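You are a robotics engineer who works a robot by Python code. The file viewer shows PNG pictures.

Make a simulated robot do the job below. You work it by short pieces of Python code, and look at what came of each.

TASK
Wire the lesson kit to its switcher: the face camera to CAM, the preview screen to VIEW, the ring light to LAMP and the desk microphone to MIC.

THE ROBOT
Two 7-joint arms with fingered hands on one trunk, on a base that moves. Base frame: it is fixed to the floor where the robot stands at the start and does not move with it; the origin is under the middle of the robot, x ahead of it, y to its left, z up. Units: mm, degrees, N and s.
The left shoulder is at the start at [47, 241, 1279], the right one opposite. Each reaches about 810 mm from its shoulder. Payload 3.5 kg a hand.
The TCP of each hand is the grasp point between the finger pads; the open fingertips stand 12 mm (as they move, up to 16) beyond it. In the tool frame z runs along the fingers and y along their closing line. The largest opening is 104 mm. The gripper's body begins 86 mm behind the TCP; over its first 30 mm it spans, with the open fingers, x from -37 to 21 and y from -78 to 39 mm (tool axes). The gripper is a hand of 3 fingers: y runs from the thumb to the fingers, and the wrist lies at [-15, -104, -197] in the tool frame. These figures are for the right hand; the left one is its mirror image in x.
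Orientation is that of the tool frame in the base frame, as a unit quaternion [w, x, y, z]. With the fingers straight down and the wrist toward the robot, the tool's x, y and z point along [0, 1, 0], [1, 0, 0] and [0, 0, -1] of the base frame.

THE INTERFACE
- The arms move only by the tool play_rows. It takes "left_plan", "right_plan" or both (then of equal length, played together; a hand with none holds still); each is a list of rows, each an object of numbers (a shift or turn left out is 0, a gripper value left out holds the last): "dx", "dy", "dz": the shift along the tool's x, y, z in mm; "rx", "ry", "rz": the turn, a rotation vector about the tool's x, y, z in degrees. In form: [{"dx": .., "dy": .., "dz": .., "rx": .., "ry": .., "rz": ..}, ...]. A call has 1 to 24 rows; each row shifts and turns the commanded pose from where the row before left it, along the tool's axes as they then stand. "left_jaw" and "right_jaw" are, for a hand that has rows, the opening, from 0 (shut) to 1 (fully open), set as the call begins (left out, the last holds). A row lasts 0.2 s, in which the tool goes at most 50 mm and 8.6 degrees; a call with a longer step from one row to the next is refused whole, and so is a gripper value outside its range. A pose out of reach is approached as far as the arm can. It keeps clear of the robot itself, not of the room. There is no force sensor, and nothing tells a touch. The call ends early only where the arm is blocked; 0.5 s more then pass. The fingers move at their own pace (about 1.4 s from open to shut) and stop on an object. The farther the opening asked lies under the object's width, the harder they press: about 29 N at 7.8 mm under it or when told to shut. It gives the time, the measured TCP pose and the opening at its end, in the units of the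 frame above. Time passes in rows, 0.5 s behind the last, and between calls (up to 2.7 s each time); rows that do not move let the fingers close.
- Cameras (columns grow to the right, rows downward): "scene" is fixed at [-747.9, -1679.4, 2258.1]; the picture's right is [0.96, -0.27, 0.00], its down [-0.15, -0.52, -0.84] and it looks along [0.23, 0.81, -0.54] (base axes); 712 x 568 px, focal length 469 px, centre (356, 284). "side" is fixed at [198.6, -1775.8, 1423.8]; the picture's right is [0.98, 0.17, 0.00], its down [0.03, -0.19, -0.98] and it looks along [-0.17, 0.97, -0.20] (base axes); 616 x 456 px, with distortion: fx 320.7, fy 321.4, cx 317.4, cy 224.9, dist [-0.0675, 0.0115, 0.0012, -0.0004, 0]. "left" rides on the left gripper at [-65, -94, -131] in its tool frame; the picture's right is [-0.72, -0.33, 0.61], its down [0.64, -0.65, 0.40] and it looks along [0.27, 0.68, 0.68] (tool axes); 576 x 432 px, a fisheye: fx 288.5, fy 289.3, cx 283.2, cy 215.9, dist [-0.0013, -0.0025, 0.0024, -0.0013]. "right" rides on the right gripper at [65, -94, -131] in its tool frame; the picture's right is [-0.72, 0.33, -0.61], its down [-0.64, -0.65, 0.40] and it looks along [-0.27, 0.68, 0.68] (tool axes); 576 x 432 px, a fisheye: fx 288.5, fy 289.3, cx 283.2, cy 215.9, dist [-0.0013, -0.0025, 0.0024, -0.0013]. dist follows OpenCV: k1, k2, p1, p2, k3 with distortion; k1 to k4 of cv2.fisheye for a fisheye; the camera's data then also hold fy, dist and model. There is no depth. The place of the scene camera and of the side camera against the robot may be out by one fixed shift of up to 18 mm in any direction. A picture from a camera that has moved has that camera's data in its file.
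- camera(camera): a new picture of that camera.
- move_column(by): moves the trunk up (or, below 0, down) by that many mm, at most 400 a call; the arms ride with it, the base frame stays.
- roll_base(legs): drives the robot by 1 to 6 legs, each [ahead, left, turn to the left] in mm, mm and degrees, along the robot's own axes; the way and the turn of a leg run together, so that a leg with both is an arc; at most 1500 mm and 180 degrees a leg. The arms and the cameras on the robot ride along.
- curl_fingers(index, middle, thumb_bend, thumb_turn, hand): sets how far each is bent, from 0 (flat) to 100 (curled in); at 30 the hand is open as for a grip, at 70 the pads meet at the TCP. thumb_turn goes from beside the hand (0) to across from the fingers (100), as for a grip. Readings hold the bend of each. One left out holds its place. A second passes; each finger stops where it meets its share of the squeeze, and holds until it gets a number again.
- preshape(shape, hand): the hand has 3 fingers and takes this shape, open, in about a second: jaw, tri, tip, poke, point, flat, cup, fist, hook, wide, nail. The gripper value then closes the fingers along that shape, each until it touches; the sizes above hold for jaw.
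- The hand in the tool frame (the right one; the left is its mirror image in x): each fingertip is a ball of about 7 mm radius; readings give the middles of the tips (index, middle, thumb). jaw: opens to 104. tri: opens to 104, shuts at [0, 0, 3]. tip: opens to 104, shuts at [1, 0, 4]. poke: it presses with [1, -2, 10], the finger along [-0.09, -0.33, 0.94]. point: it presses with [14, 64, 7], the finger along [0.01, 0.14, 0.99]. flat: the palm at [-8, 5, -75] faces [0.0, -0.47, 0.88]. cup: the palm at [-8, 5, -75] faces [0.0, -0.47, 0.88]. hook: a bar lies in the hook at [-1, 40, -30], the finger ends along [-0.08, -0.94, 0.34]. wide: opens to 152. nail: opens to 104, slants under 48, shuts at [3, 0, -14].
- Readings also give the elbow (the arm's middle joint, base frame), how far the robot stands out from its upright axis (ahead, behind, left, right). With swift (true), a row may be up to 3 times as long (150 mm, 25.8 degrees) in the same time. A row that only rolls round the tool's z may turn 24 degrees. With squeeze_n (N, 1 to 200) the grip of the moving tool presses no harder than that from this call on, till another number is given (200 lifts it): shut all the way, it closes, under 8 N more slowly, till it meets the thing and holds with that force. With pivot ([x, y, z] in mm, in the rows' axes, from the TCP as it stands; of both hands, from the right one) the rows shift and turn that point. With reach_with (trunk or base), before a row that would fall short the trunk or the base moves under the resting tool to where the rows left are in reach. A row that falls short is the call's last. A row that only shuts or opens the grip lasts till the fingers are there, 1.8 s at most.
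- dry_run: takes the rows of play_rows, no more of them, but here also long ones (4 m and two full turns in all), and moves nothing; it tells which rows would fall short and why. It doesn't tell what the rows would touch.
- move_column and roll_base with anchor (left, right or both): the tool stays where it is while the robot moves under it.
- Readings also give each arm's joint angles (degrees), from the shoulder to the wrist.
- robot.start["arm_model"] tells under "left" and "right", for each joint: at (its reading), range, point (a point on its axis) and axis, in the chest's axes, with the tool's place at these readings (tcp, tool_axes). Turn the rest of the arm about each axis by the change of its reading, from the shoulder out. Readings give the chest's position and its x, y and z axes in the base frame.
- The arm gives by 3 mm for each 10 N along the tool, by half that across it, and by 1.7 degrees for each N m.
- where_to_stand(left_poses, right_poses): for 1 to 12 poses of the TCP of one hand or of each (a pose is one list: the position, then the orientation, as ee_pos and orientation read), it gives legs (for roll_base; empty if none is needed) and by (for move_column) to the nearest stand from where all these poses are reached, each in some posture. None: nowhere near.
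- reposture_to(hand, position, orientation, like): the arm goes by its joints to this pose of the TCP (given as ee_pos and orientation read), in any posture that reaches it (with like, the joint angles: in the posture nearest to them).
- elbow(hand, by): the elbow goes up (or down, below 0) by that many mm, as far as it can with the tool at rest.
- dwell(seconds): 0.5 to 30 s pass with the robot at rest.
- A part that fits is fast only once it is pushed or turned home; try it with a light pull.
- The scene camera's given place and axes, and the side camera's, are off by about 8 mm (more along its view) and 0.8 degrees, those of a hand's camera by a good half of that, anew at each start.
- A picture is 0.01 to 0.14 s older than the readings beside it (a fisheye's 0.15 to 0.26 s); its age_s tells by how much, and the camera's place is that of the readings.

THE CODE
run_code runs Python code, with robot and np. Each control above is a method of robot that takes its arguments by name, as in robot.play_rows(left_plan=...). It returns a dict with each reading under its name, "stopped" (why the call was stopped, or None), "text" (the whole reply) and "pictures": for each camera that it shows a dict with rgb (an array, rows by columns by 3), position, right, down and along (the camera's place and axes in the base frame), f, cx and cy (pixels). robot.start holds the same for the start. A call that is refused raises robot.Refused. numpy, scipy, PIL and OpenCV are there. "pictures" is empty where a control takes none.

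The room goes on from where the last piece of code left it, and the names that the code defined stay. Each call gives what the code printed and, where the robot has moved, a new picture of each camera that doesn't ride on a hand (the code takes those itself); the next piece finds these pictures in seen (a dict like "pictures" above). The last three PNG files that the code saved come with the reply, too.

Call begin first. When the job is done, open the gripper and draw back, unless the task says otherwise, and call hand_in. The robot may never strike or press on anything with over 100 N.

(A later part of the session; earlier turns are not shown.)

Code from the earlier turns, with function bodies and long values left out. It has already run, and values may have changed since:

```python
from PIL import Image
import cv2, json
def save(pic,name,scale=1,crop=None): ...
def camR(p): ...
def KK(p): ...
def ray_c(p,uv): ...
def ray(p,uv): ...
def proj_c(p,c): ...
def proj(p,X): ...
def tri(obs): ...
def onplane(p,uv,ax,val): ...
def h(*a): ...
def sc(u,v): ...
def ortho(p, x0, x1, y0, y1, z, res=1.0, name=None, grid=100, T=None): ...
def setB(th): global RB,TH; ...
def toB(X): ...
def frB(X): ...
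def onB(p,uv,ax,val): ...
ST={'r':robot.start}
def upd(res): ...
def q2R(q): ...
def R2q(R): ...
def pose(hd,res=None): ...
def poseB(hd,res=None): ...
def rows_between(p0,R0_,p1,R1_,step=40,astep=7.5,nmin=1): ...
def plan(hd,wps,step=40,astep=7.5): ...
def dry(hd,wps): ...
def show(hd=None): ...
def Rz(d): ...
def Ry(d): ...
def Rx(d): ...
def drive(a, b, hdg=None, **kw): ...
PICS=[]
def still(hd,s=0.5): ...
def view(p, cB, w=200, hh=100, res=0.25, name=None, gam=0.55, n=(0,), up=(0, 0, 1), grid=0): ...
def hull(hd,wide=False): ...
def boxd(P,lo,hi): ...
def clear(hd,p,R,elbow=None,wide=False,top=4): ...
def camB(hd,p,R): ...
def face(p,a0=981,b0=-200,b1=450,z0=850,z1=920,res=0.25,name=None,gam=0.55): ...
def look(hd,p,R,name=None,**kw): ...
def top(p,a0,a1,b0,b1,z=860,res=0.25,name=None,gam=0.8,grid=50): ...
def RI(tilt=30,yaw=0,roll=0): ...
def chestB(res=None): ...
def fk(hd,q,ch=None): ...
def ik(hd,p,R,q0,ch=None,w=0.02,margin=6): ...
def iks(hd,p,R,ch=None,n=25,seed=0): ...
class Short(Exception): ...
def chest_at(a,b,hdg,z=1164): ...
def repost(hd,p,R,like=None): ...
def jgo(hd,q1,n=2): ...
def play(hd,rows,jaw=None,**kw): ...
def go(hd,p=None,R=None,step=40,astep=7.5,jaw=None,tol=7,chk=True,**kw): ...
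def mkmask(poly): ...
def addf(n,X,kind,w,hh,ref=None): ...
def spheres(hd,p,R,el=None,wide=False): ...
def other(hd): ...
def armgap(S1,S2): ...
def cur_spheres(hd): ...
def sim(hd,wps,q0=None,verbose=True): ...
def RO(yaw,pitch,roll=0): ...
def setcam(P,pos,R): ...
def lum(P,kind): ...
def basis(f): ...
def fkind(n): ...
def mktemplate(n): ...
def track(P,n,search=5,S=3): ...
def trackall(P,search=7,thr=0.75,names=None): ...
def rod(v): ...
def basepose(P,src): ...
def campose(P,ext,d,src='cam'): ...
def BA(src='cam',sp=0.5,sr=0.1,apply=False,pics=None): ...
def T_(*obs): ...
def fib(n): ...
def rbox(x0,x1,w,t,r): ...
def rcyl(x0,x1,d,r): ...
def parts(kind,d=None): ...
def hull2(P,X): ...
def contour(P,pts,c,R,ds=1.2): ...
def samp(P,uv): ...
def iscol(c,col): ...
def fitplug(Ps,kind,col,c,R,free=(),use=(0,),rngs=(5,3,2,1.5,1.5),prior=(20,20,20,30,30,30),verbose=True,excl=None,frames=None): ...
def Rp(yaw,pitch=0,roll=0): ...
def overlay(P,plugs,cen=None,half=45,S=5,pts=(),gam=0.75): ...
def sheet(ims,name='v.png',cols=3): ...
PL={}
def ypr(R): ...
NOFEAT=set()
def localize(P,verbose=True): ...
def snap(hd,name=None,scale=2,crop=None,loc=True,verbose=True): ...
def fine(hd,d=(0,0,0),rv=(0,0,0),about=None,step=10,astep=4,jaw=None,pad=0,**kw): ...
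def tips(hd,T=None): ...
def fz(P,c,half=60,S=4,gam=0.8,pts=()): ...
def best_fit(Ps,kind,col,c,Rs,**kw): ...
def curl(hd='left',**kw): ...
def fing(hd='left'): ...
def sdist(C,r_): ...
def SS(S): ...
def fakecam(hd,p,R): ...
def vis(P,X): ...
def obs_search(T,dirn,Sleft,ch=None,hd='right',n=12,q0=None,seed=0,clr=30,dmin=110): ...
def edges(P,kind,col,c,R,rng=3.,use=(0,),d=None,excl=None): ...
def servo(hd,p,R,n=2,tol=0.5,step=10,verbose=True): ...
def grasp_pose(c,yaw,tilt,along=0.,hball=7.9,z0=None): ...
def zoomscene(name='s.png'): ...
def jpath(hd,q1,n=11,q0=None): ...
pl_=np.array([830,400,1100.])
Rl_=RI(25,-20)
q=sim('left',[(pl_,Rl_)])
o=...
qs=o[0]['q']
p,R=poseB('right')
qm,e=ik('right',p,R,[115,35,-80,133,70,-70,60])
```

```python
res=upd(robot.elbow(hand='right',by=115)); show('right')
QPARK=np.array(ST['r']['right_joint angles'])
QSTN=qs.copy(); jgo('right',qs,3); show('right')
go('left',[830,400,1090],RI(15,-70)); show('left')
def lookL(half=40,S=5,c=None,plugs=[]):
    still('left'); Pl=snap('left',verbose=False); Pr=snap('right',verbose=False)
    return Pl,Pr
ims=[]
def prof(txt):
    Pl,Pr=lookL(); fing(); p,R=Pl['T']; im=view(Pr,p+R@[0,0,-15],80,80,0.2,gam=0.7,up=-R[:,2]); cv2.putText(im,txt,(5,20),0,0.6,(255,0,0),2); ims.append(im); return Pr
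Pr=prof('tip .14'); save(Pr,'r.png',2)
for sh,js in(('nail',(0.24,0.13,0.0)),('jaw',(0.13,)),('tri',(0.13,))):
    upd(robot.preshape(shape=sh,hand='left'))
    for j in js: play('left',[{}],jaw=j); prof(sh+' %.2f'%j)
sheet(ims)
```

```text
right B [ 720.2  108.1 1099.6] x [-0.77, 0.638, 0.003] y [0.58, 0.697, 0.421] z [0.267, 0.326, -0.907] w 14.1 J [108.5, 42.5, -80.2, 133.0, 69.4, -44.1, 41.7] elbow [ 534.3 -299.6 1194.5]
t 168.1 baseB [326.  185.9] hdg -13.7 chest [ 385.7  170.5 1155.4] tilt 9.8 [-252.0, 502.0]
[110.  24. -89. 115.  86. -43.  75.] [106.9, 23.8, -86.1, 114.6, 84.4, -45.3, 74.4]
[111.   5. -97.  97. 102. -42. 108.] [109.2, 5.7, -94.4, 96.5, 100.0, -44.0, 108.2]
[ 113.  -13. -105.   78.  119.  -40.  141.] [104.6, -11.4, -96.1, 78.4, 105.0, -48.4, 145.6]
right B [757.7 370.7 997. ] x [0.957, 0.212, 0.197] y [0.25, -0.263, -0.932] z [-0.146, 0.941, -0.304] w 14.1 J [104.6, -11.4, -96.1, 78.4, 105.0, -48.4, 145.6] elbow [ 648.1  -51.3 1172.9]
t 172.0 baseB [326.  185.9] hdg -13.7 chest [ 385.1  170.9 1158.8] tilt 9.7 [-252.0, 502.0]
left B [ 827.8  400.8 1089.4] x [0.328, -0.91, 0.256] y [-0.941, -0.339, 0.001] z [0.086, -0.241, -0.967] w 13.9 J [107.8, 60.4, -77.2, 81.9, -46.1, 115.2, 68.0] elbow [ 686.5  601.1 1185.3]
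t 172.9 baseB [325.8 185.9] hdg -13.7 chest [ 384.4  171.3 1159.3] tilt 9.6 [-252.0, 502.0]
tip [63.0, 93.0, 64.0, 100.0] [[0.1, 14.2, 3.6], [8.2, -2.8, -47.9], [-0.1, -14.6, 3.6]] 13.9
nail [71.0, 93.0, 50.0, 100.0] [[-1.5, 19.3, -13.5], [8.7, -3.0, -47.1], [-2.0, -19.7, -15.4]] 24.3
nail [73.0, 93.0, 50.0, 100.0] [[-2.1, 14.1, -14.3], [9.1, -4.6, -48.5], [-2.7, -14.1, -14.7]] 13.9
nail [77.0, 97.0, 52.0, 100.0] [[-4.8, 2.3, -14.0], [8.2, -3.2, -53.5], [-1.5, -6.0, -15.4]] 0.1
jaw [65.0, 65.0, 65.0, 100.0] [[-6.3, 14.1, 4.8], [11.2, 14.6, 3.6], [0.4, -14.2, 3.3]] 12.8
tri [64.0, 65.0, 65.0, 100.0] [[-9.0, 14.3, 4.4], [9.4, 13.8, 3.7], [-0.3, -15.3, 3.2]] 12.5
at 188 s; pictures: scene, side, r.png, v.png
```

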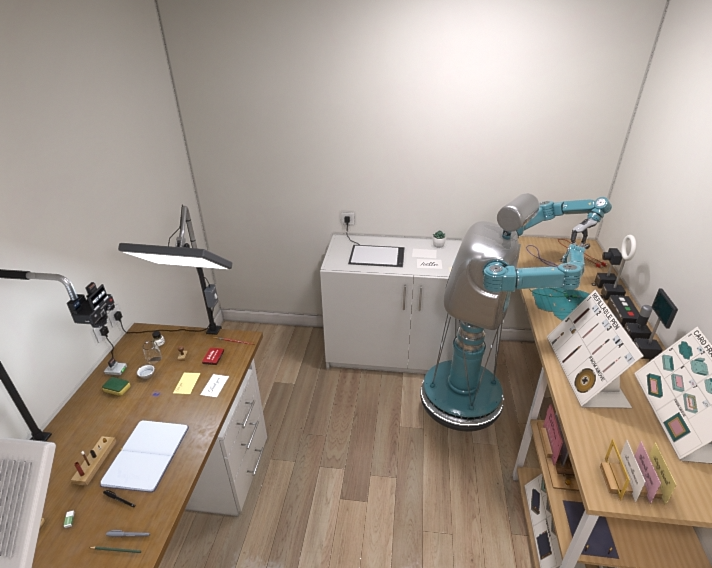

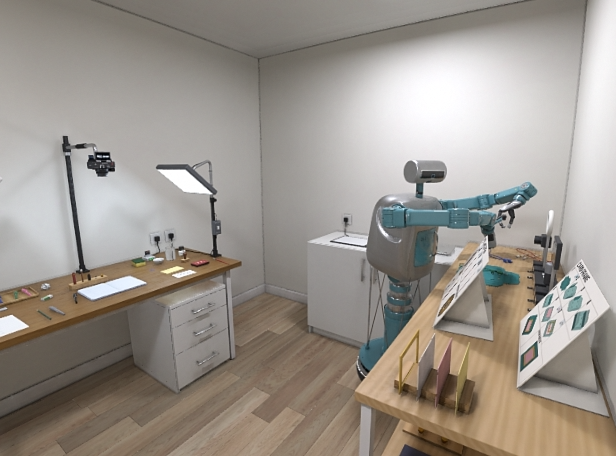

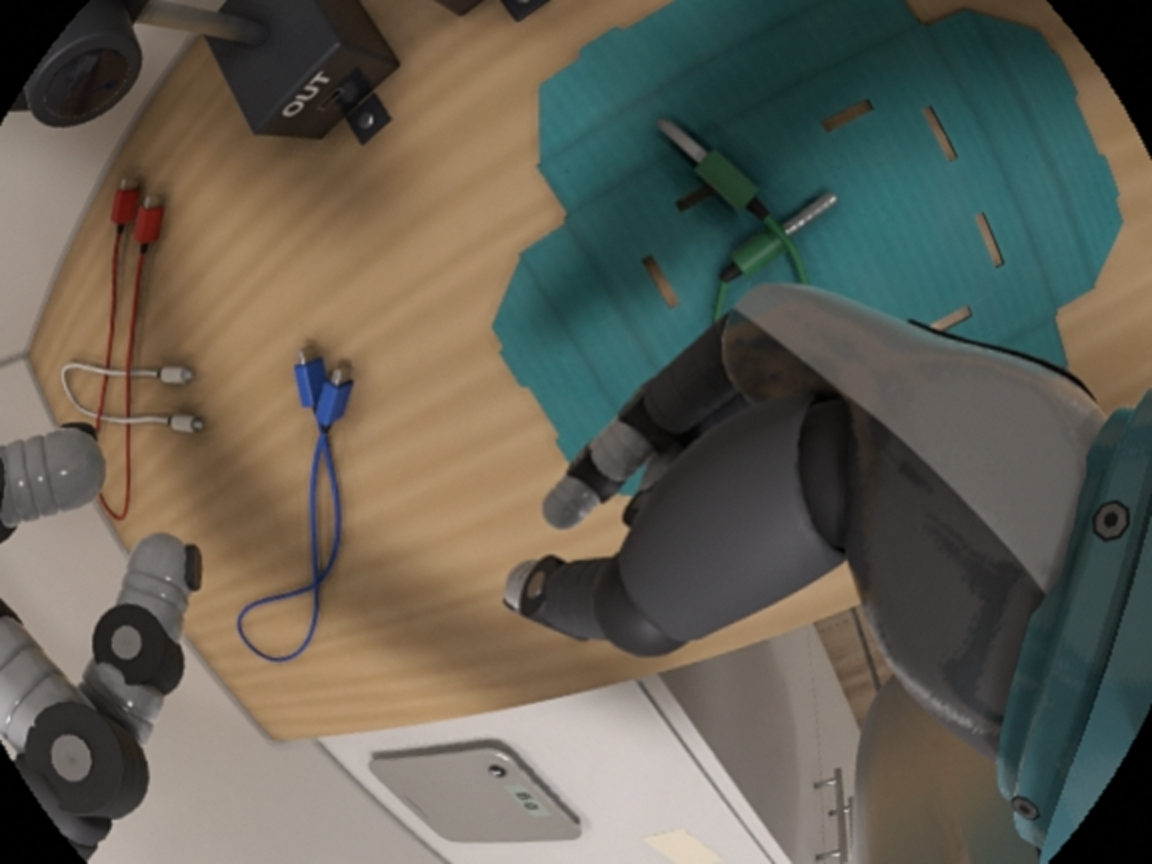

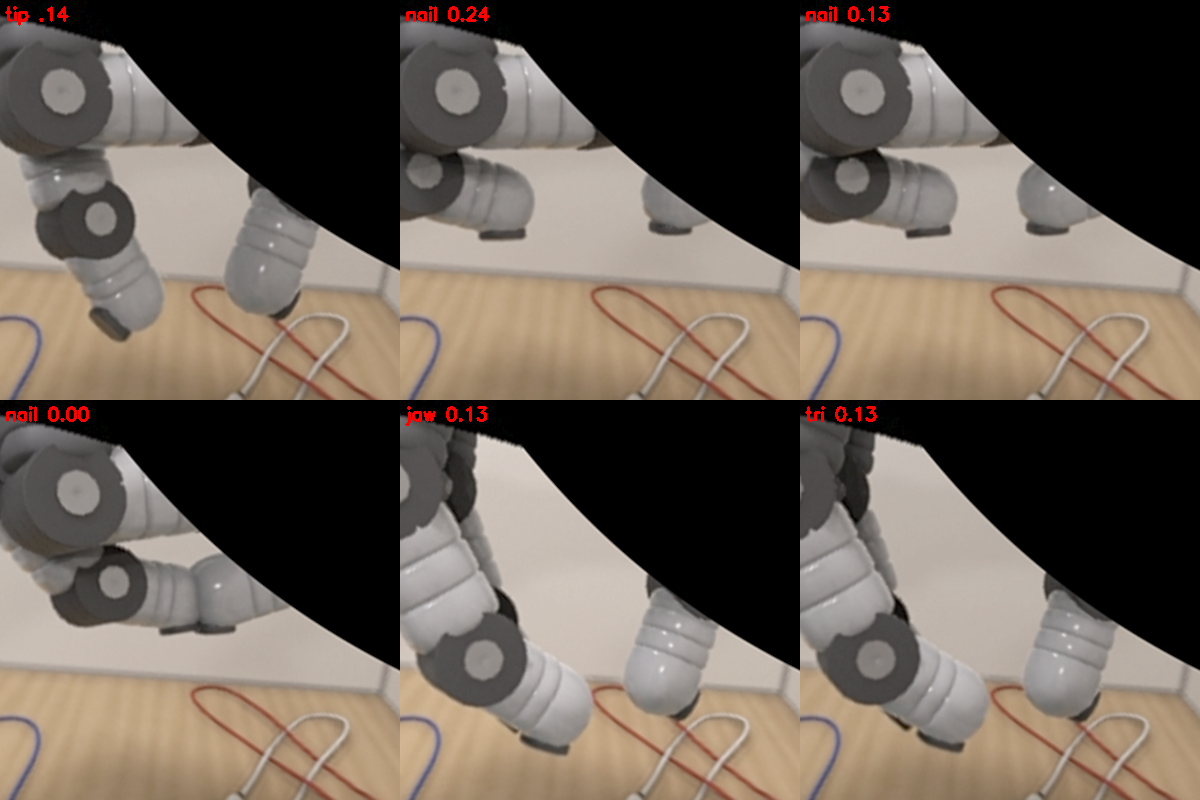

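```python
ids=[P['id'] for P in PICS if P['hand']=='left' and 43<=P['id']<=54]; print(ids)
ims=[]; c=np.array([0,0,6.]); R=Ry(0)@np.array([[np.cos(.35),0,np.sin(.35)],[0,-1,0],[np.sin(.35),0,-np.cos(.35)]]).T
for i in ids:
    P=PICS[i]; print(i,end=' ')
    c,R,_=fitplug([P],'jack','green',c,R,frames=[P['T']],prior=(5,0.3,5,1,20,20),rngs=(4,2,1.5))
    print('     u_tool',R[:,0].round(3).tolist())
    ims.append(overlay(P,[('jack',P['T'][0]+P['T'][1]@c,P['T'][1]@R)],cen=P['T'][0],half=35,S=5))
sheet(ims,cols=4)
```

```text
[43, 44, 45, 46, 47, 48, 49, 54]
43 jack green c [-0.9, 0.02, 6.91] ypr [6.7, 24.6, 177.4] n [34] rms px 0.11 sd [0.33, 0.3, 0.43, 0.04, 1.26, 1.0] {}
     u_tool [0.903, 0.106, 0.416]
44 jack green c [-3.19, 0.04, 4.32] ypr [5.4, 20.1, 178.0] n [19] rms px 0.18 sd [2.6, 0.3, 0.76, 0.35, 13.59, 11.72] {}
     u_tool [0.935, 0.088, 0.344]
45 jack green c [-1.49, 0.04, 6.28] ypr [-3.0, 12.4, -179.7] n [24] rms px 0.12 sd [0.77, 0.3, 0.41, 0.18, 6.85, 5.7] {}
     u_tool [0.975, -0.05, 0.214]
46 jack green c [0.9, 0.08, 6.87] ypr [-8.8, 4.3, -178.9] n [24] rms px 0.18 sd [4.93, 0.3, 1.32, 0.09, 8.89, 7.19] {}
     u_tool [0.986, -0.152, 0.074]
47 jack green c [2.47, 0.1, 7.71] ypr [-17.1, -2.9, -178.8] n [15] rms px 0.15 sd [0.33, 0.3, 0.48, 0.23, 8.4, 6.42] {}
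     u_tool [0.955, -0.293, -0.051]
48 jack green c [1.52, 0.11, 6.74] ypr [-15.5, -4.5, -178.7] n [10] rms px 0.08 sd [0.46, 0.3, 0.95, 0.02, 8.19, 6.87] {}
     u_tool [0.961, -0.266, -0.079]
49 jack green c [0.44, 0.13, 6.91] ypr [-14.8, -2.5, -178.6] n [18] rms px 0.1 sd [0.42, 0.3, 0.65, 0.04, 6.46, 5.05] {}
     u_tool [0.966, -0.255, -0.043]
54 jack green c [-0.6, 0.14, 7.03] ypr [-18.7, -8.0, -179.0] n [28] rms px 0.11 sd [0.76, 0.29, 0.49, 0.04, 6.71, 5.26] {}
     u_tool [0.938, -0.317, -0.139]
at 188 s; pictures: v.png
```

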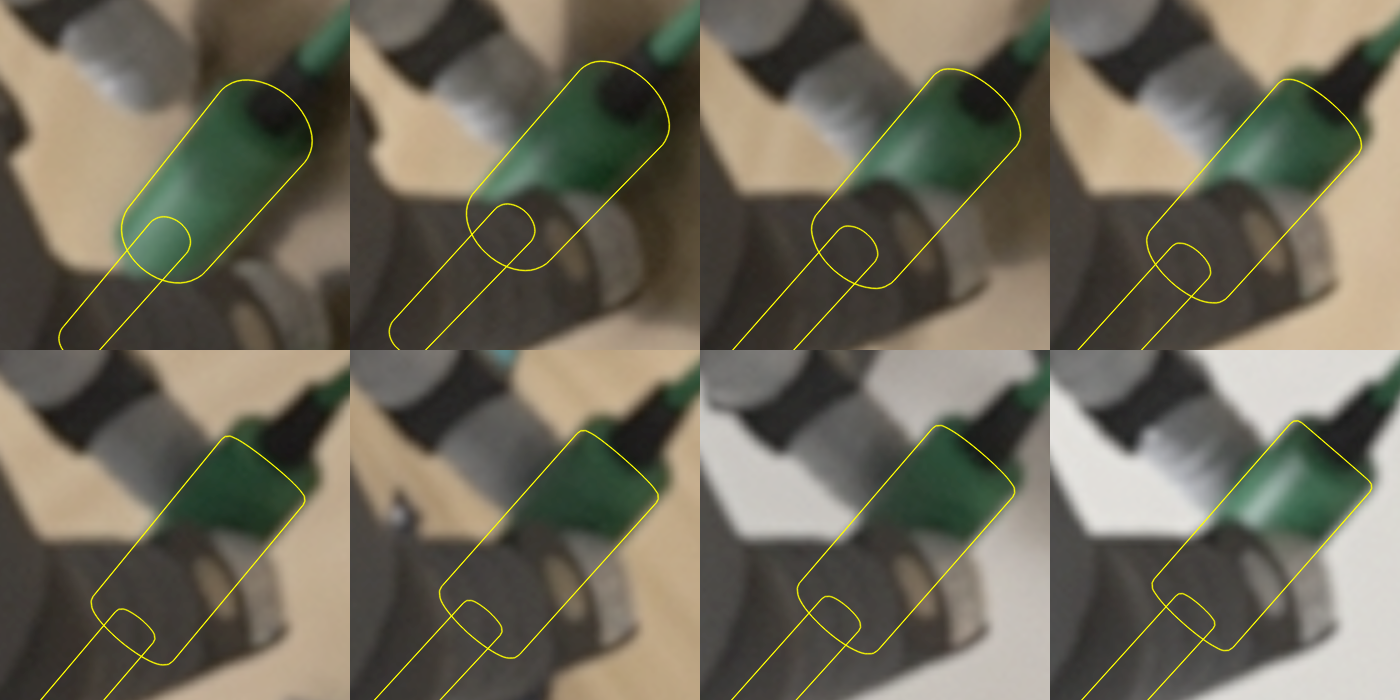

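```python
upd(robot.preshape(shape='nail',hand='left')); play('left',[{}],jaw=0.24)
QSTN=np.array(ST['r']['right_joint angles']); STN=poseB('right')
W=[([830,560,1000],RI(0,0))]; sim('left',W)
go('left',*W[0]); Pl,Pr=lookL(); save(Pr,'r.png',2); show('left')
p,R=Pl['T']
im=view(Pr,p+R@[0,-40,-110],300,300,0.4,gam=0.8)
Image.fromarray(im).save('v.png')
PG=Pr
```

```text
[ 830.  560. 1000.] err 0.0 q [101.  89. -84.  85. -54.  90. 103.] el [ 568.  683. 1160.] worst [('camhead', (113, 9)), ('ring', (140, 3))] end [('camhead', (140, 8)), ('table', (157, 11))] armgap 75
left B [ 831.3  558.4 1000.5] x [1.0, -0.0, -0.004] y [-0.0, -1.0, 0.003] z [-0.004, -0.003, -1.0] w 25.4 J [98.3, 88.4, -80.8, 84.4, -54.2, 90.5, 102.5] elbow [ 571.9  684.  1158.3]
t 193.6 baseB [326.  185.9] hdg -13.7 chest [ 385.1  171.  1159.1] tilt 9.7 [-252.0, 502.0]
at 194 s; pictures: scene, side, r.png, v.png
```

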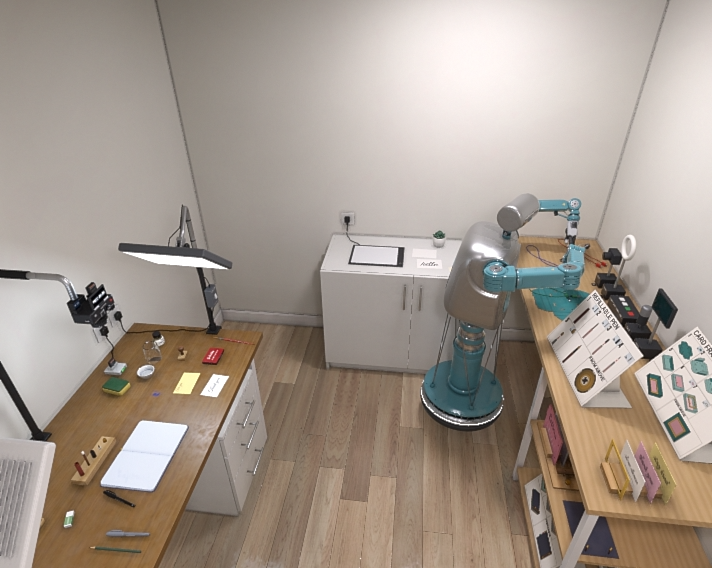

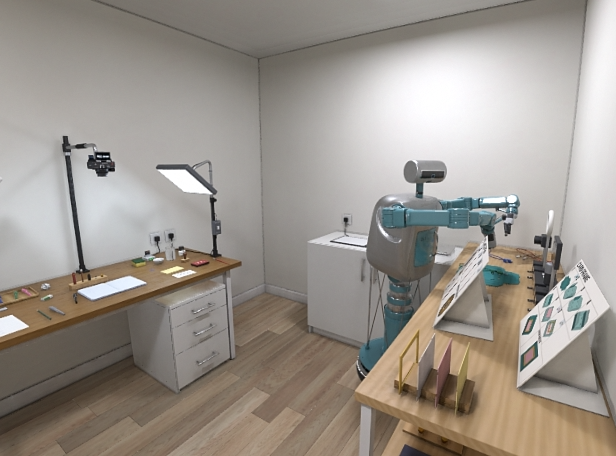

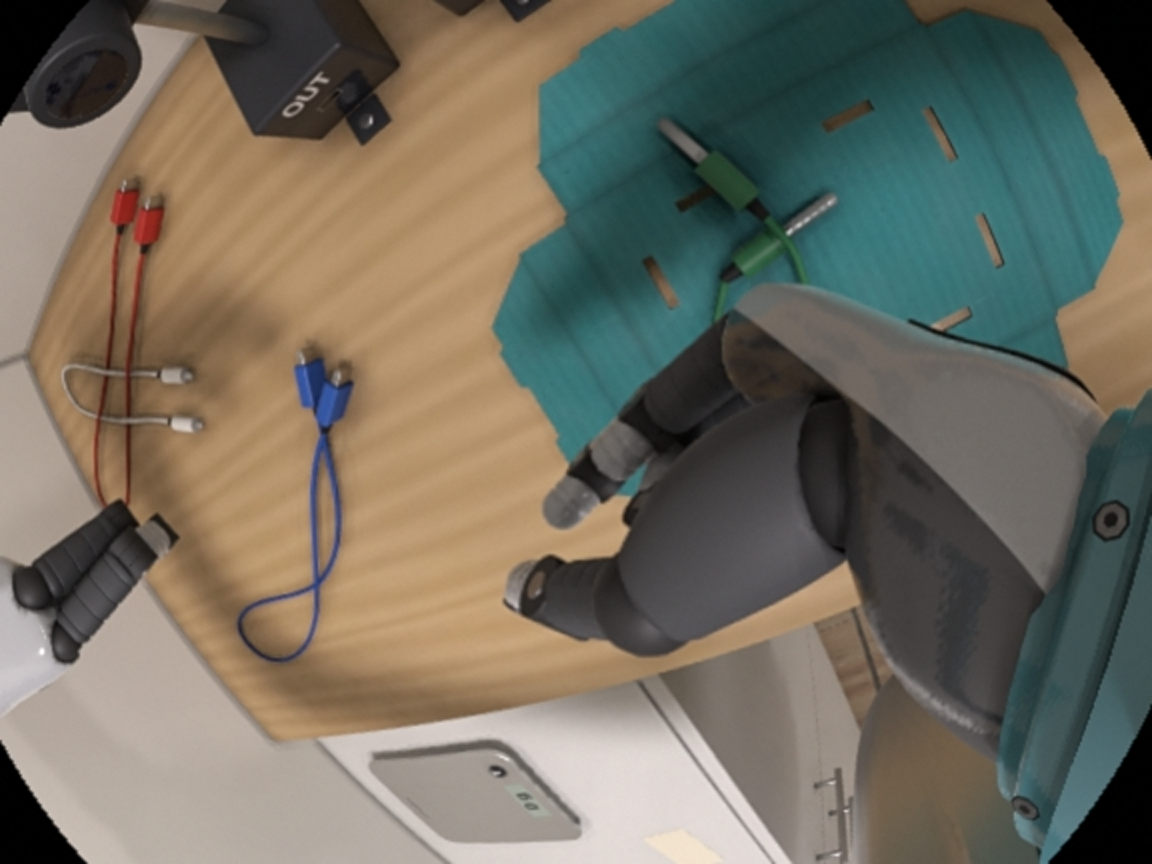

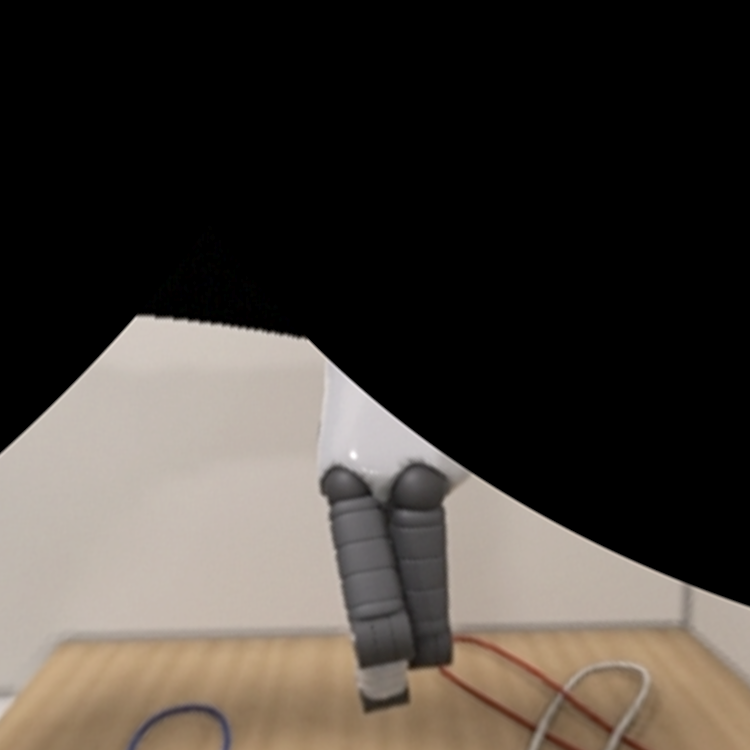

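```python
jpath('right',QPARK,6)
jgo('right',QPARK,3); show('right')
Pr=snap('right')
g1=onB(PG,h(727,180),2,857.3); g1t=onB(PG,h(662,123),2,857.3); g2=onB(PG,h(757,252),2,857.3); g2t=onB(PG,h(835,199),2,857.3)
def yawof(a,b): return float(np.degrees(np.arctan2(b[1]-a[1],b[0]-a[0])))
print(g1,yawof(g1,g1t),g2,yawof(g2,g2t))
W=[([830,300,960],RI(5,-10))]; sim('left',W)
go('left',*W[0]); still('left'); Pl=snap('left','l.png')
top(Pr,580,980,60,480,853,0.5,'v.png')
```

```text
0.0 [758.2 371.4 997.2] [ 648.2  -51.1 1177.2] [('board1_8', (57, 'fore')), ('board1_7', (62, 'fore'))] gap 157
0.2 [ 757.3  321.5 1024.3] [ 645.4 -107.8 1183.9] [('board1_8', (48, 'fore')), ('board1_7', (57, 'fore'))] gap 196
0.4 [ 750.6  268.  1048.1] [ 631.8 -163.1 1189.8] [('board1_8', (51, 'fore')), ('board1_7', (64, 'fore'))] gap 247
0.6 [ 741.1  213.1 1068. ] [ 608.  -215.1 1194.3] [('board1_8', (67, 'fore')), ('board1_7', (81, 'fore'))] gap 302
0.8 [ 730.8  159.1 1085.7] [ 574.8 -261.9 1197. ] [('board1_8', (92, 3)), ('board1_7', (104, 3))] gap 355
1.0 [ 719.2  108.5 1104.2] [ 533.4 -301.8 1197.7] [('board1_8', (104, 3)), ('board1_7', (113, 3))] gap 405
[106.   6. -91.  97.  93. -47. 111.] [106.7, 6.7, -91.2, 96.9, 93.4, -46.6, 111.1]
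[107.  24. -86. 115.  81. -46.  76.] [107.2, 24.3, -85.6, 114.6, 81.2, -45.6, 76.1]
[108.  42. -80. 133.  69. -44.  42.] [107.9, 42.4, -79.8, 132.7, 69.5, -44.4, 41.0]
right B [ 720.2  107.9 1105.1] x [-0.771, 0.637, -0.003] y [0.577, 0.7, 0.42] z [0.269, 0.322, -0.907] w 14.1 J [107.9, 42.4, -79.8, 132.7, 69.5, -44.4, 41.0] elbow [ 534.  -300.1 1196.6]
t 197.6 baseB [326.  185.9] hdg -13.7 chest [ 383.3  170.6 1159.7] tilt 9.6 [-252.0, 502.0]
 loc 74 ['wOUT', 'wPOWER', 'wCAM', 'wVIEW', 'wMIC', 'slot1', 'slot2', 'slot3', 'slot4', 'slot5', 'slot6', 'slot7', 'btn2', 'btn3'] d [0.54, 0.38, -1.03, 0.27, 0.03, -0.14] res 0.15
[827.2 277.2 857.3] 17.04986493706768 [791.1 281.9 857.3] -83.76426869049422
[830. 300. 960.] err 0.0 q [ 96.  66. -85. 109. -67.  63. 129.] el [ 668.  619. 1149.] worst [('camhead', (99, 3)), ('table', (117, 11))] end [('camhead', (99, 3)), ('table', (117, 11))] armgap 182
 loc 75 ['wPOWER', 'POWER', 'slot1', 'slot2', 'slot3', 'slot5', 'slot6', 'slot7', 'btn0'] d [-0.27, -0.35, -0.06, -0.02, 0.01, -0.01] res 0.21
at 200 s; pictures: scene, side, l.png, v.png
```

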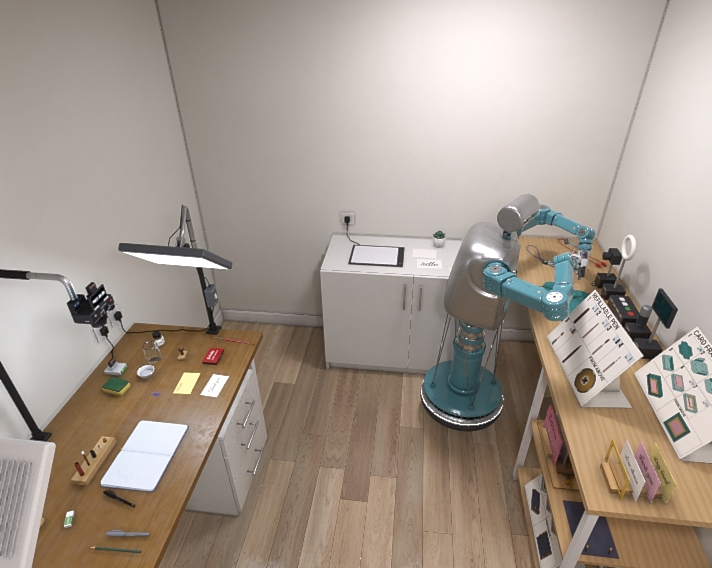

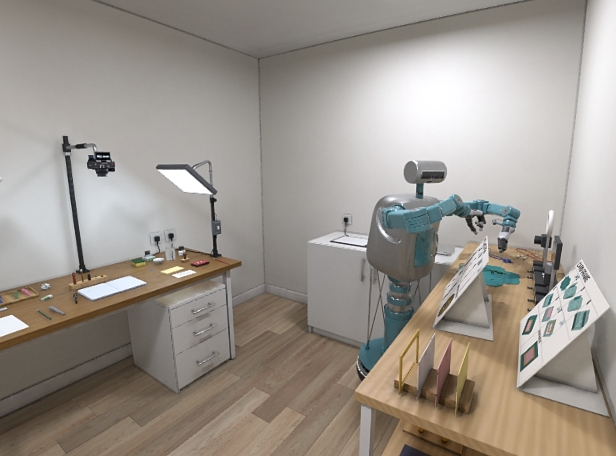

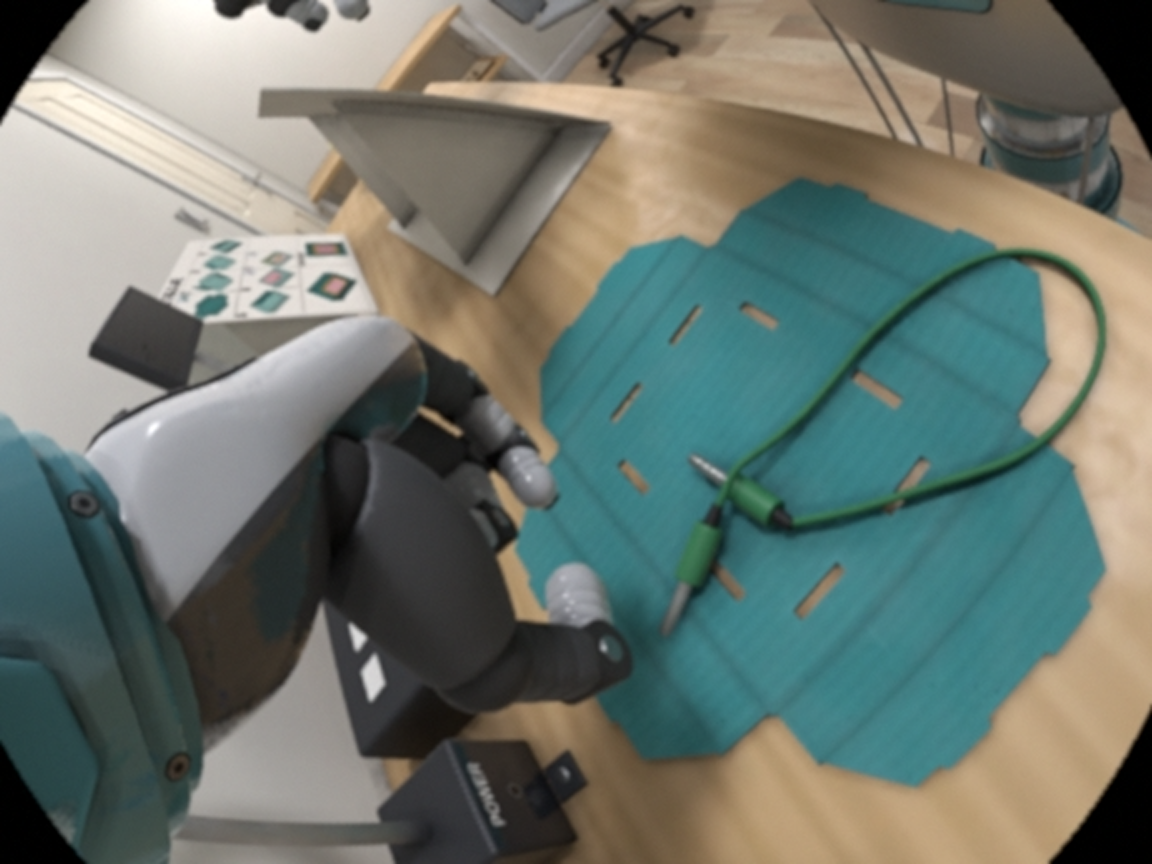

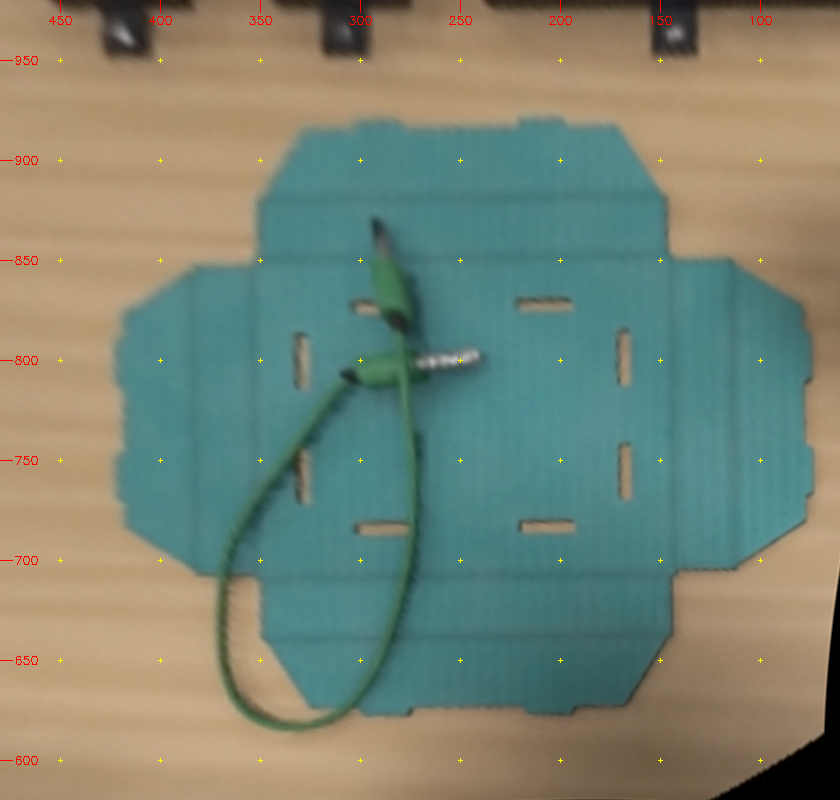

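```python
import inspect
def chan(pr,col):
    if col=='blue': return pr[:,2]-np.maximum(pr[:,0],pr[:,1])
    if col=='red': return pr[:,0]-1.3*pr[:,1]
    if col=='green': return np.minimum(pr[:,1]-pr[:,0],pr[:,1]-pr[:,2])
    return pr.min(1)
def edges(P,kind,col,c,R,rng=3.,use=(0,),d=None,excl=None):
    ps=parts(kind,d); hs=[contour(P,p_,c,R) for p_ in ps]; out=[]; ts=np.arange(-rng-4,rng+4.01,0.25)
    for k in use:
        for i,j,t,n in hs[k][0]:
            Xl=ps[k][i]*(1-t)+ps[k][j]*t; u=proj(P,frB(c+R@Xl))
            if not(6<u[0]<570 and 6<u[1]<426) or np.hypot(u[0]-283,u[1]-216)>314: continue
            if any(cv2.pointPolygonTest(hs[m][1].astype(np.float32),(float(u[0]),float(u[1])),True)>-1.5 for m in range(3) if m!=k): continue
            if excl is not None and excl(P,u,c+R@Xl): continue
            tg=np.array([-n[1],n[0]]); pr=samp(P,u+ts[None,:,None]*n+np.array([-.6,0,.6])[:,None,None]*tg).mean(0); tt=ts[2:-2]
            if k==1:
                if rng>2: continue
                g=np.linalg.norm(pr[4:]-pr[:-4],axis=1); m=np.argmax(np.where(abs(tt)<=rng,g,-1e9))
                if g[m]<10 or abs(tt[m])>=rng-0.01: continue
            else:
                ch=chan(pr,col); g=-(ch[4:]-ch[:-4]); m=np.argmax(np.where(abs(tt)<=rng,g,-1e9))
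                if g[m]<3 or abs(tt[m])>=rng-0.01: continue
                cin,cout=pr[m+2-7],pr[m+2+9]
                if not iscol(cin,col) or iscol(cout,col): continue
                dv=cin-cout
                if np.linalg.norm(dv)<18: continue
                ch=pr@dv/np.linalg.norm(dv); g=-(ch[4:]-ch[:-4]); m0=m; m=m0-5+np.argmax(g[m0-5:m0+6])
                if abs(m-m0)>=5: continue
            den=g[m-1]+g[m+1]-2*g[m]; s=tt[m]+(0.25*(g[m-1]-g[m+1])/(2*den) if den<0 else 0)
            out.append((k,i,j,t,n,u+s*n))
    return out
NOFEAT|={'slot0','slot4','slot6'}
go('left',[830,272,905],RI(0,12)); still('left'); Pl2=snap('left'); Pr=snap('right')
Ps=[PG,Pl,Pl2,Pr]
c,R,_=fitplug(Ps,'jack','green',g1+[0,0,2],Rp(17),use=(0,1)); PL['G1']=('jack',c,R)
sheet([overlay(P,[PL['G1']],half=50,S=5) for P in Ps],cols=2); show('left')
```

```text
loc 76 ['wPOWER', 'wMOUT', 'POWER', 'slot1', 'slot2', 'slot7'] d [-0.06, -0.18, 0.36, 0.03, -0.02, 0.0] res 0.14
 loc 77 ['wPOWER', 'wCAM', 'wVIEW', 'wMIC', 'wMOUT', 'slot1', 'slot2', 'slot3', 'slot5', 'slot7', 'btn2', 'btn3'] d [0.36, 0.55, 0.07, 0.03, -0.04, 0.09] res 0.06
jack green c [827.26, 278.05, 862.19] ypr [15.5, -10.9, -0.1] n [92, 82, 71, 32] rms px 0.32 sd [0.11, 0.06, 0.13, 0.02, 0.4, 0.15] {}
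left B [830.3 270.6 903.5] x [0.978, 0.206, -0.002] y [0.206, -0.978, 0.004] z [-0.001, -0.004, -1.0] w 25.4 J [95.4, 63.6, -95.1, 113.5, -83.8, 46.8, 160.9] elbow [ 676.5  609.9 1141.7]
t 201.8 baseB [326.  185.9] hdg -13.7 chest [ 385.4  171.  1158.4] tilt 9.8 [-252.0, 502.0]
at 202 s; pictures: scene, side, v.png
```

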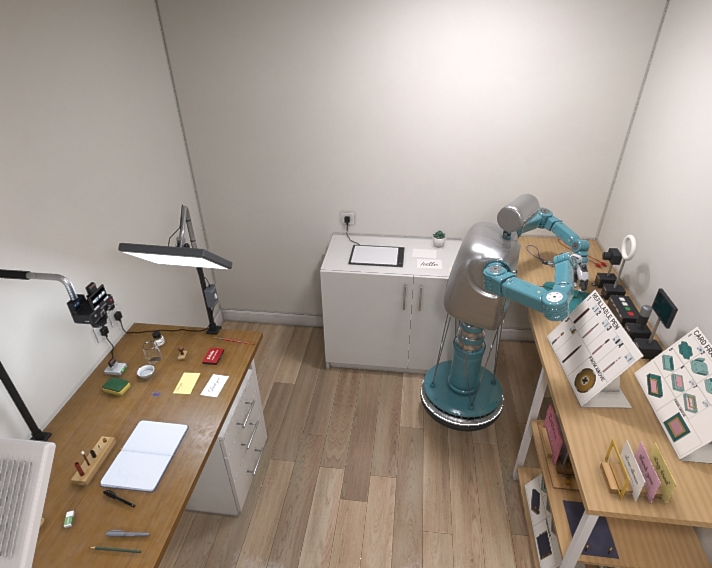

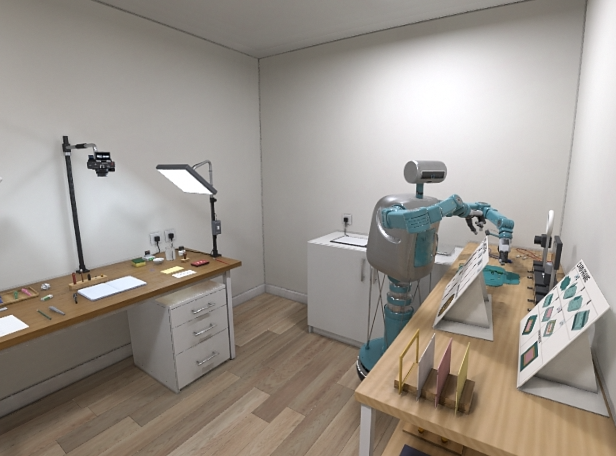

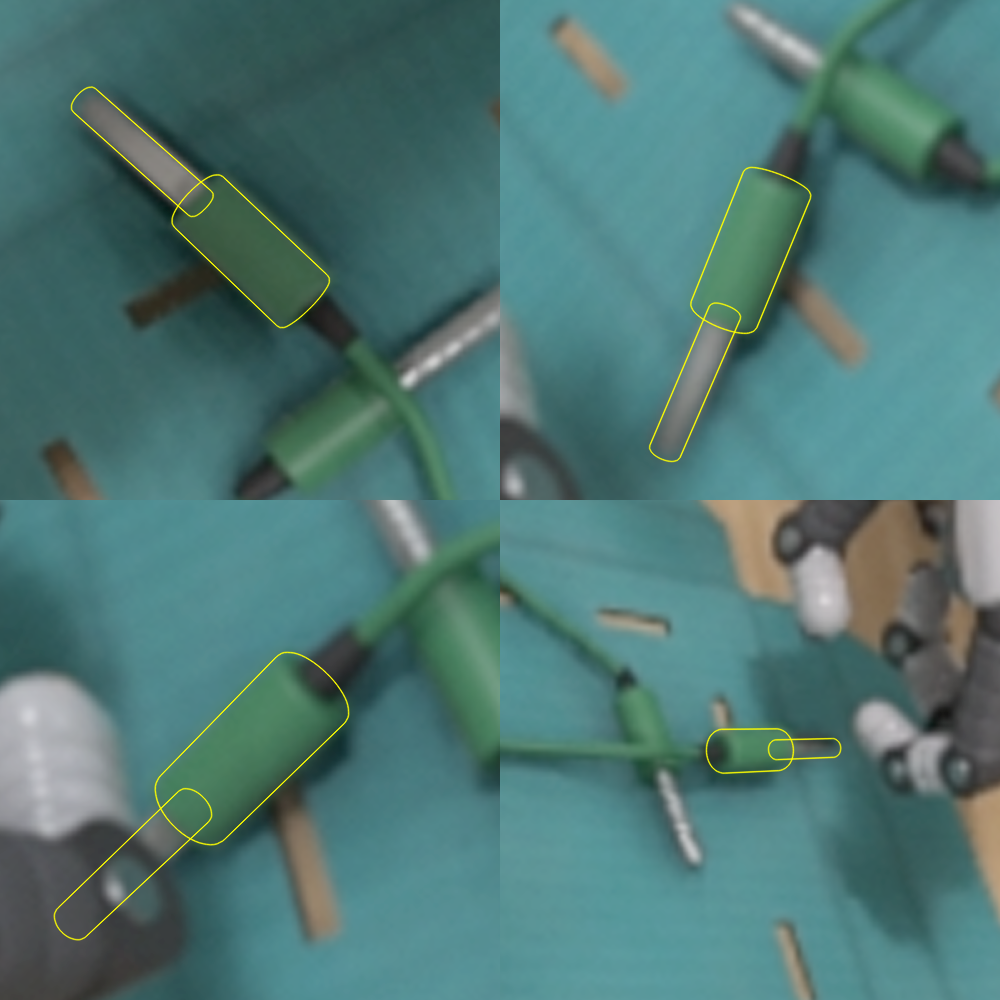

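```python
res=upd(robot.elbow(hand='left',by=-40)); show('left')
kind,c,R=PL['G1']; yw,pt,_=ypr(R)
Rg=RI(pt,yw); mid=c+R@[-5.5,0,0]; pg=mid-Rg@np.array([-2.2,0,-10.7]); print(pg)
print(dry('left',[(pg+[0,0,30],Rg),(pg,Rg)])[:200])
go('left',pg+[0,0,25],Rg); still('left')
P1=servo('left',pg+[0,0,14],Rg,2,0.7)
P2=servo('left',pg,Rg,3,0.6); print(tips('left',P2['T']),mid); show('left')
Pr=snap('right')
sheet([overlay(P,[PL['G1']],half=55,S=4,pts=tips('left',P2['T'] if P is Pr else P['T'])) for P in(P1,P2,Pr)])
```

```text
left B [830.7 270.9 903.6] x [0.978, 0.206, -0.002] y [0.206, -0.978, 0.004] z [-0.001, -0.004, -1.0] w 25.4 J [77.9, 62.8, -74.0, 113.2, -89.1, 55.0, 161.2] elbow [ 674.5  610.8 1101.5]
t 203.0 baseB [326.  185.9] hdg -13.7 chest [ 384.4  170.6 1158.7] tilt 9.7 [-252.0, 502.0]
[822.2 276.7 852.3]
every row is in reach
left fingertips at the last pose, as now bent (base frame): [[862.0, -88.0, 867.0], [882.0, -68.0, 897.0], [867.0, -49.0, 868.0]]
  servo err [-0.33, 1.07, -10.6] [0.16, 0.18, -0.29] 1
  servo err [-0.14, -0.47, -0.88] [-0.35, -0.39, 0.23] 3
  servo err [0.22, -0.02, -0.07] [0.01, 0.24, -0.35] 3
  servo err [0.21, -0.03, -14.07] [0.01, 0.24, -0.35] 3
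  servo err [1.49, -0.27, -1.06] [0.16, 0.21, 0.13] 2
  servo err [-0.4, 0.53, 0.13] [0.11, -0.25, 0.18] 2
  servo err [-0.32, 0.69, 0.13] [0.17, -0.22, 0.19] 2
[[828.3 258.  866.1]
 [838.8 284.7 896.1]
 [818.1 295.9 867.4]] [822.1 276.6 863.2]
left B [822.7 276.6 851.5] x [0.946, 0.259, -0.195] y [0.264, -0.964, 0.001] z [-0.188, -0.053, -0.981] w 25.4 J [71.2, 61.1, -75.0, 104.7, -80.6, 52.5, 155.8] elbow [ 671.   608.8 1080.2]
t 208.1 baseB [326.  185.9] hdg -13.7 chest [ 384.4  170.6 1158.7] tilt 9.7 [-252.0, 502.0]
 loc 85 ['wPOWER', 'wCAM', 'wVIEW', 'wMIC', 'wMOUT', 'slot1', 'slot3', 'slot5', 'slot7', 'btn2', 'btn3'] d [0.41, 0.46, -0.2, 0.03, -0.01, 0.05] res 0.06
at 208 s; pictures: scene, side, v.png
```

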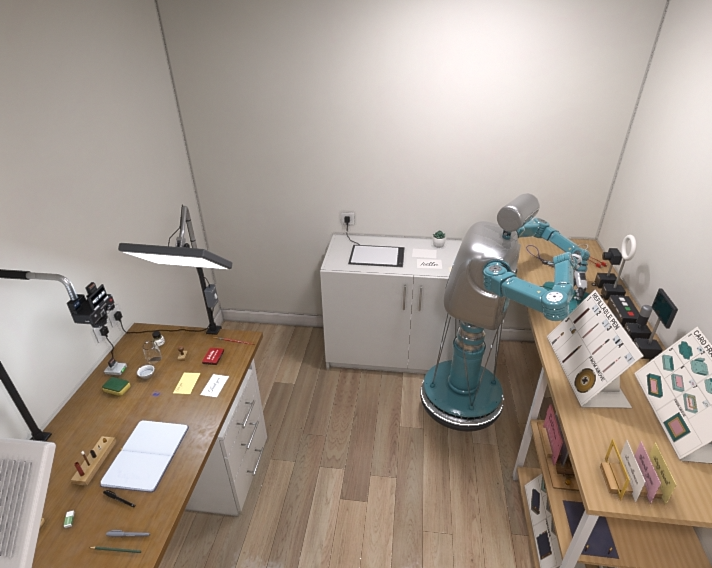

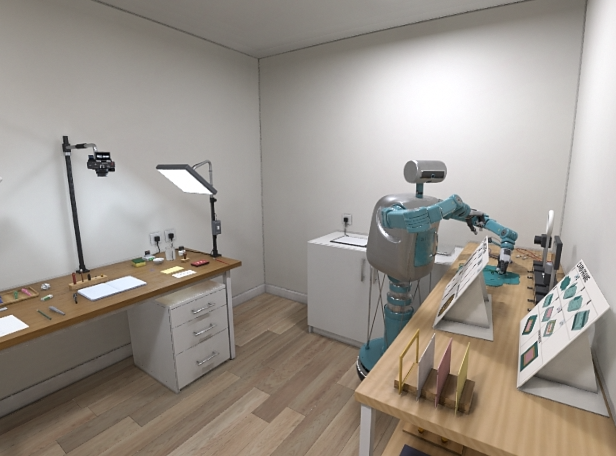

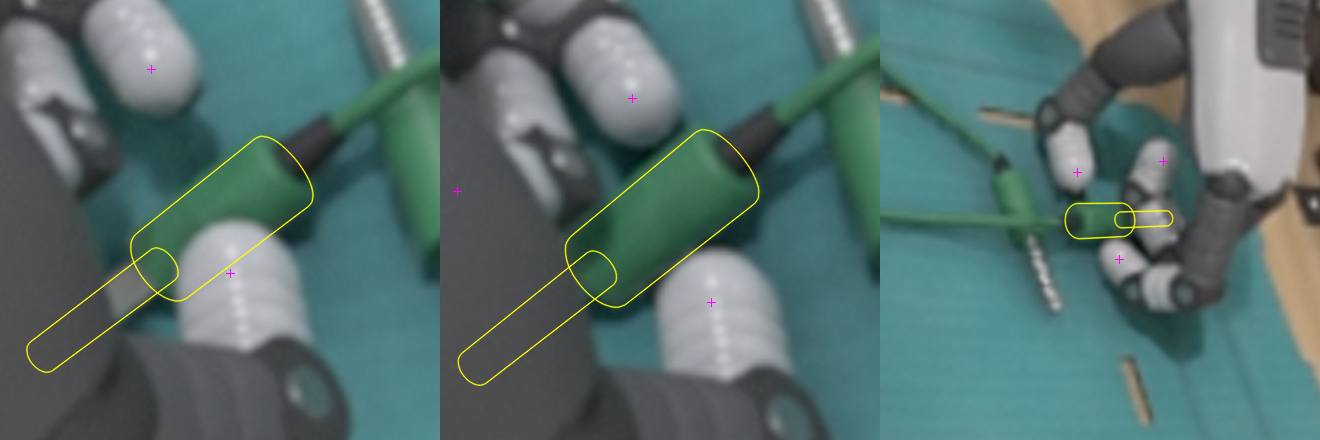

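```python
play('left',[{}],jaw=0.0,squeeze_n=8); fing(); still('left'); fing(); A1=snap('left',verbose=False)
fine('left',[0,0,24],step=8); still('left'); fing(); A2=snap('left',verbose=False)
fine('left',[0,0,30],step=8,squeeze_n=18); still('left'); fing(); A3=snap('left',verbose=False)
still('left',10); fing(); A4=snap('left',verbose=False)
still('left',10); fing(); A5=snap('left',verbose=False)
def hz(P,S=6,half=36,c=(-2,0,-11),plugs=[]): return overlay(P,plugs,cen=P['T'][0]+P['T'][1]@np.array(c,float),half=half,S=S)
Pr=snap('right')
sheet([hz(P) for P in(A1,A2,A3,A4,A5)]+[fz(Pr,A5['T'][0],36,6)])
```

```text
nail [74.0, 96.0, 50.0, 100.0] [[-2.2, 9.9, -13.9], [7.6, -4.0, -51.6], [-2.3, -12.9, -16.1]] 8.6
nail [74.0, 99.0, 50.0, 100.0] [[-2.2, 9.9, -13.9], [8.5, -4.5, -55.9], [-2.3, -12.9, -16.1]] 8.2
nail [74.0, 100.0, 50.0, 100.0] [[-2.2, 9.9, -13.9], [7.7, -3.2, -58.3], [-2.3, -12.9, -16.1]] 8.2
nail [75.0, 100.0, 50.0, 100.0] [[-2.4, 9.2, -12.9], [8.6, -2.2, -57.7], [-3.0, -12.2, -14.8]] 5.8
nail [75.0, 100.0, 50.0, 100.0] [[-3.9, 9.1, -13.1], [8.6, -2.2, -57.7], [-3.0, -12.2, -14.8]] 5.6
nail [75.0, 100.0, 50.0, 100.0] [[-2.3, 9.3, -13.4], [8.6, -2.2, -57.7], [-3.9, -13.1, -14.6]] 5.8
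 loc 91 ['wPOWER', 'wCAM', 'wVIEW', 'wMIC', 'wMOUT', 'slot1', 'slot2', 'slot3', 'slot5', 'slot7', 'btn2', 'btn3'] d [0.35, 0.45, -0.17, 0.03, -0.01, 0.06] res 0.07
at 234 s; pictures: scene, side, v.png
```

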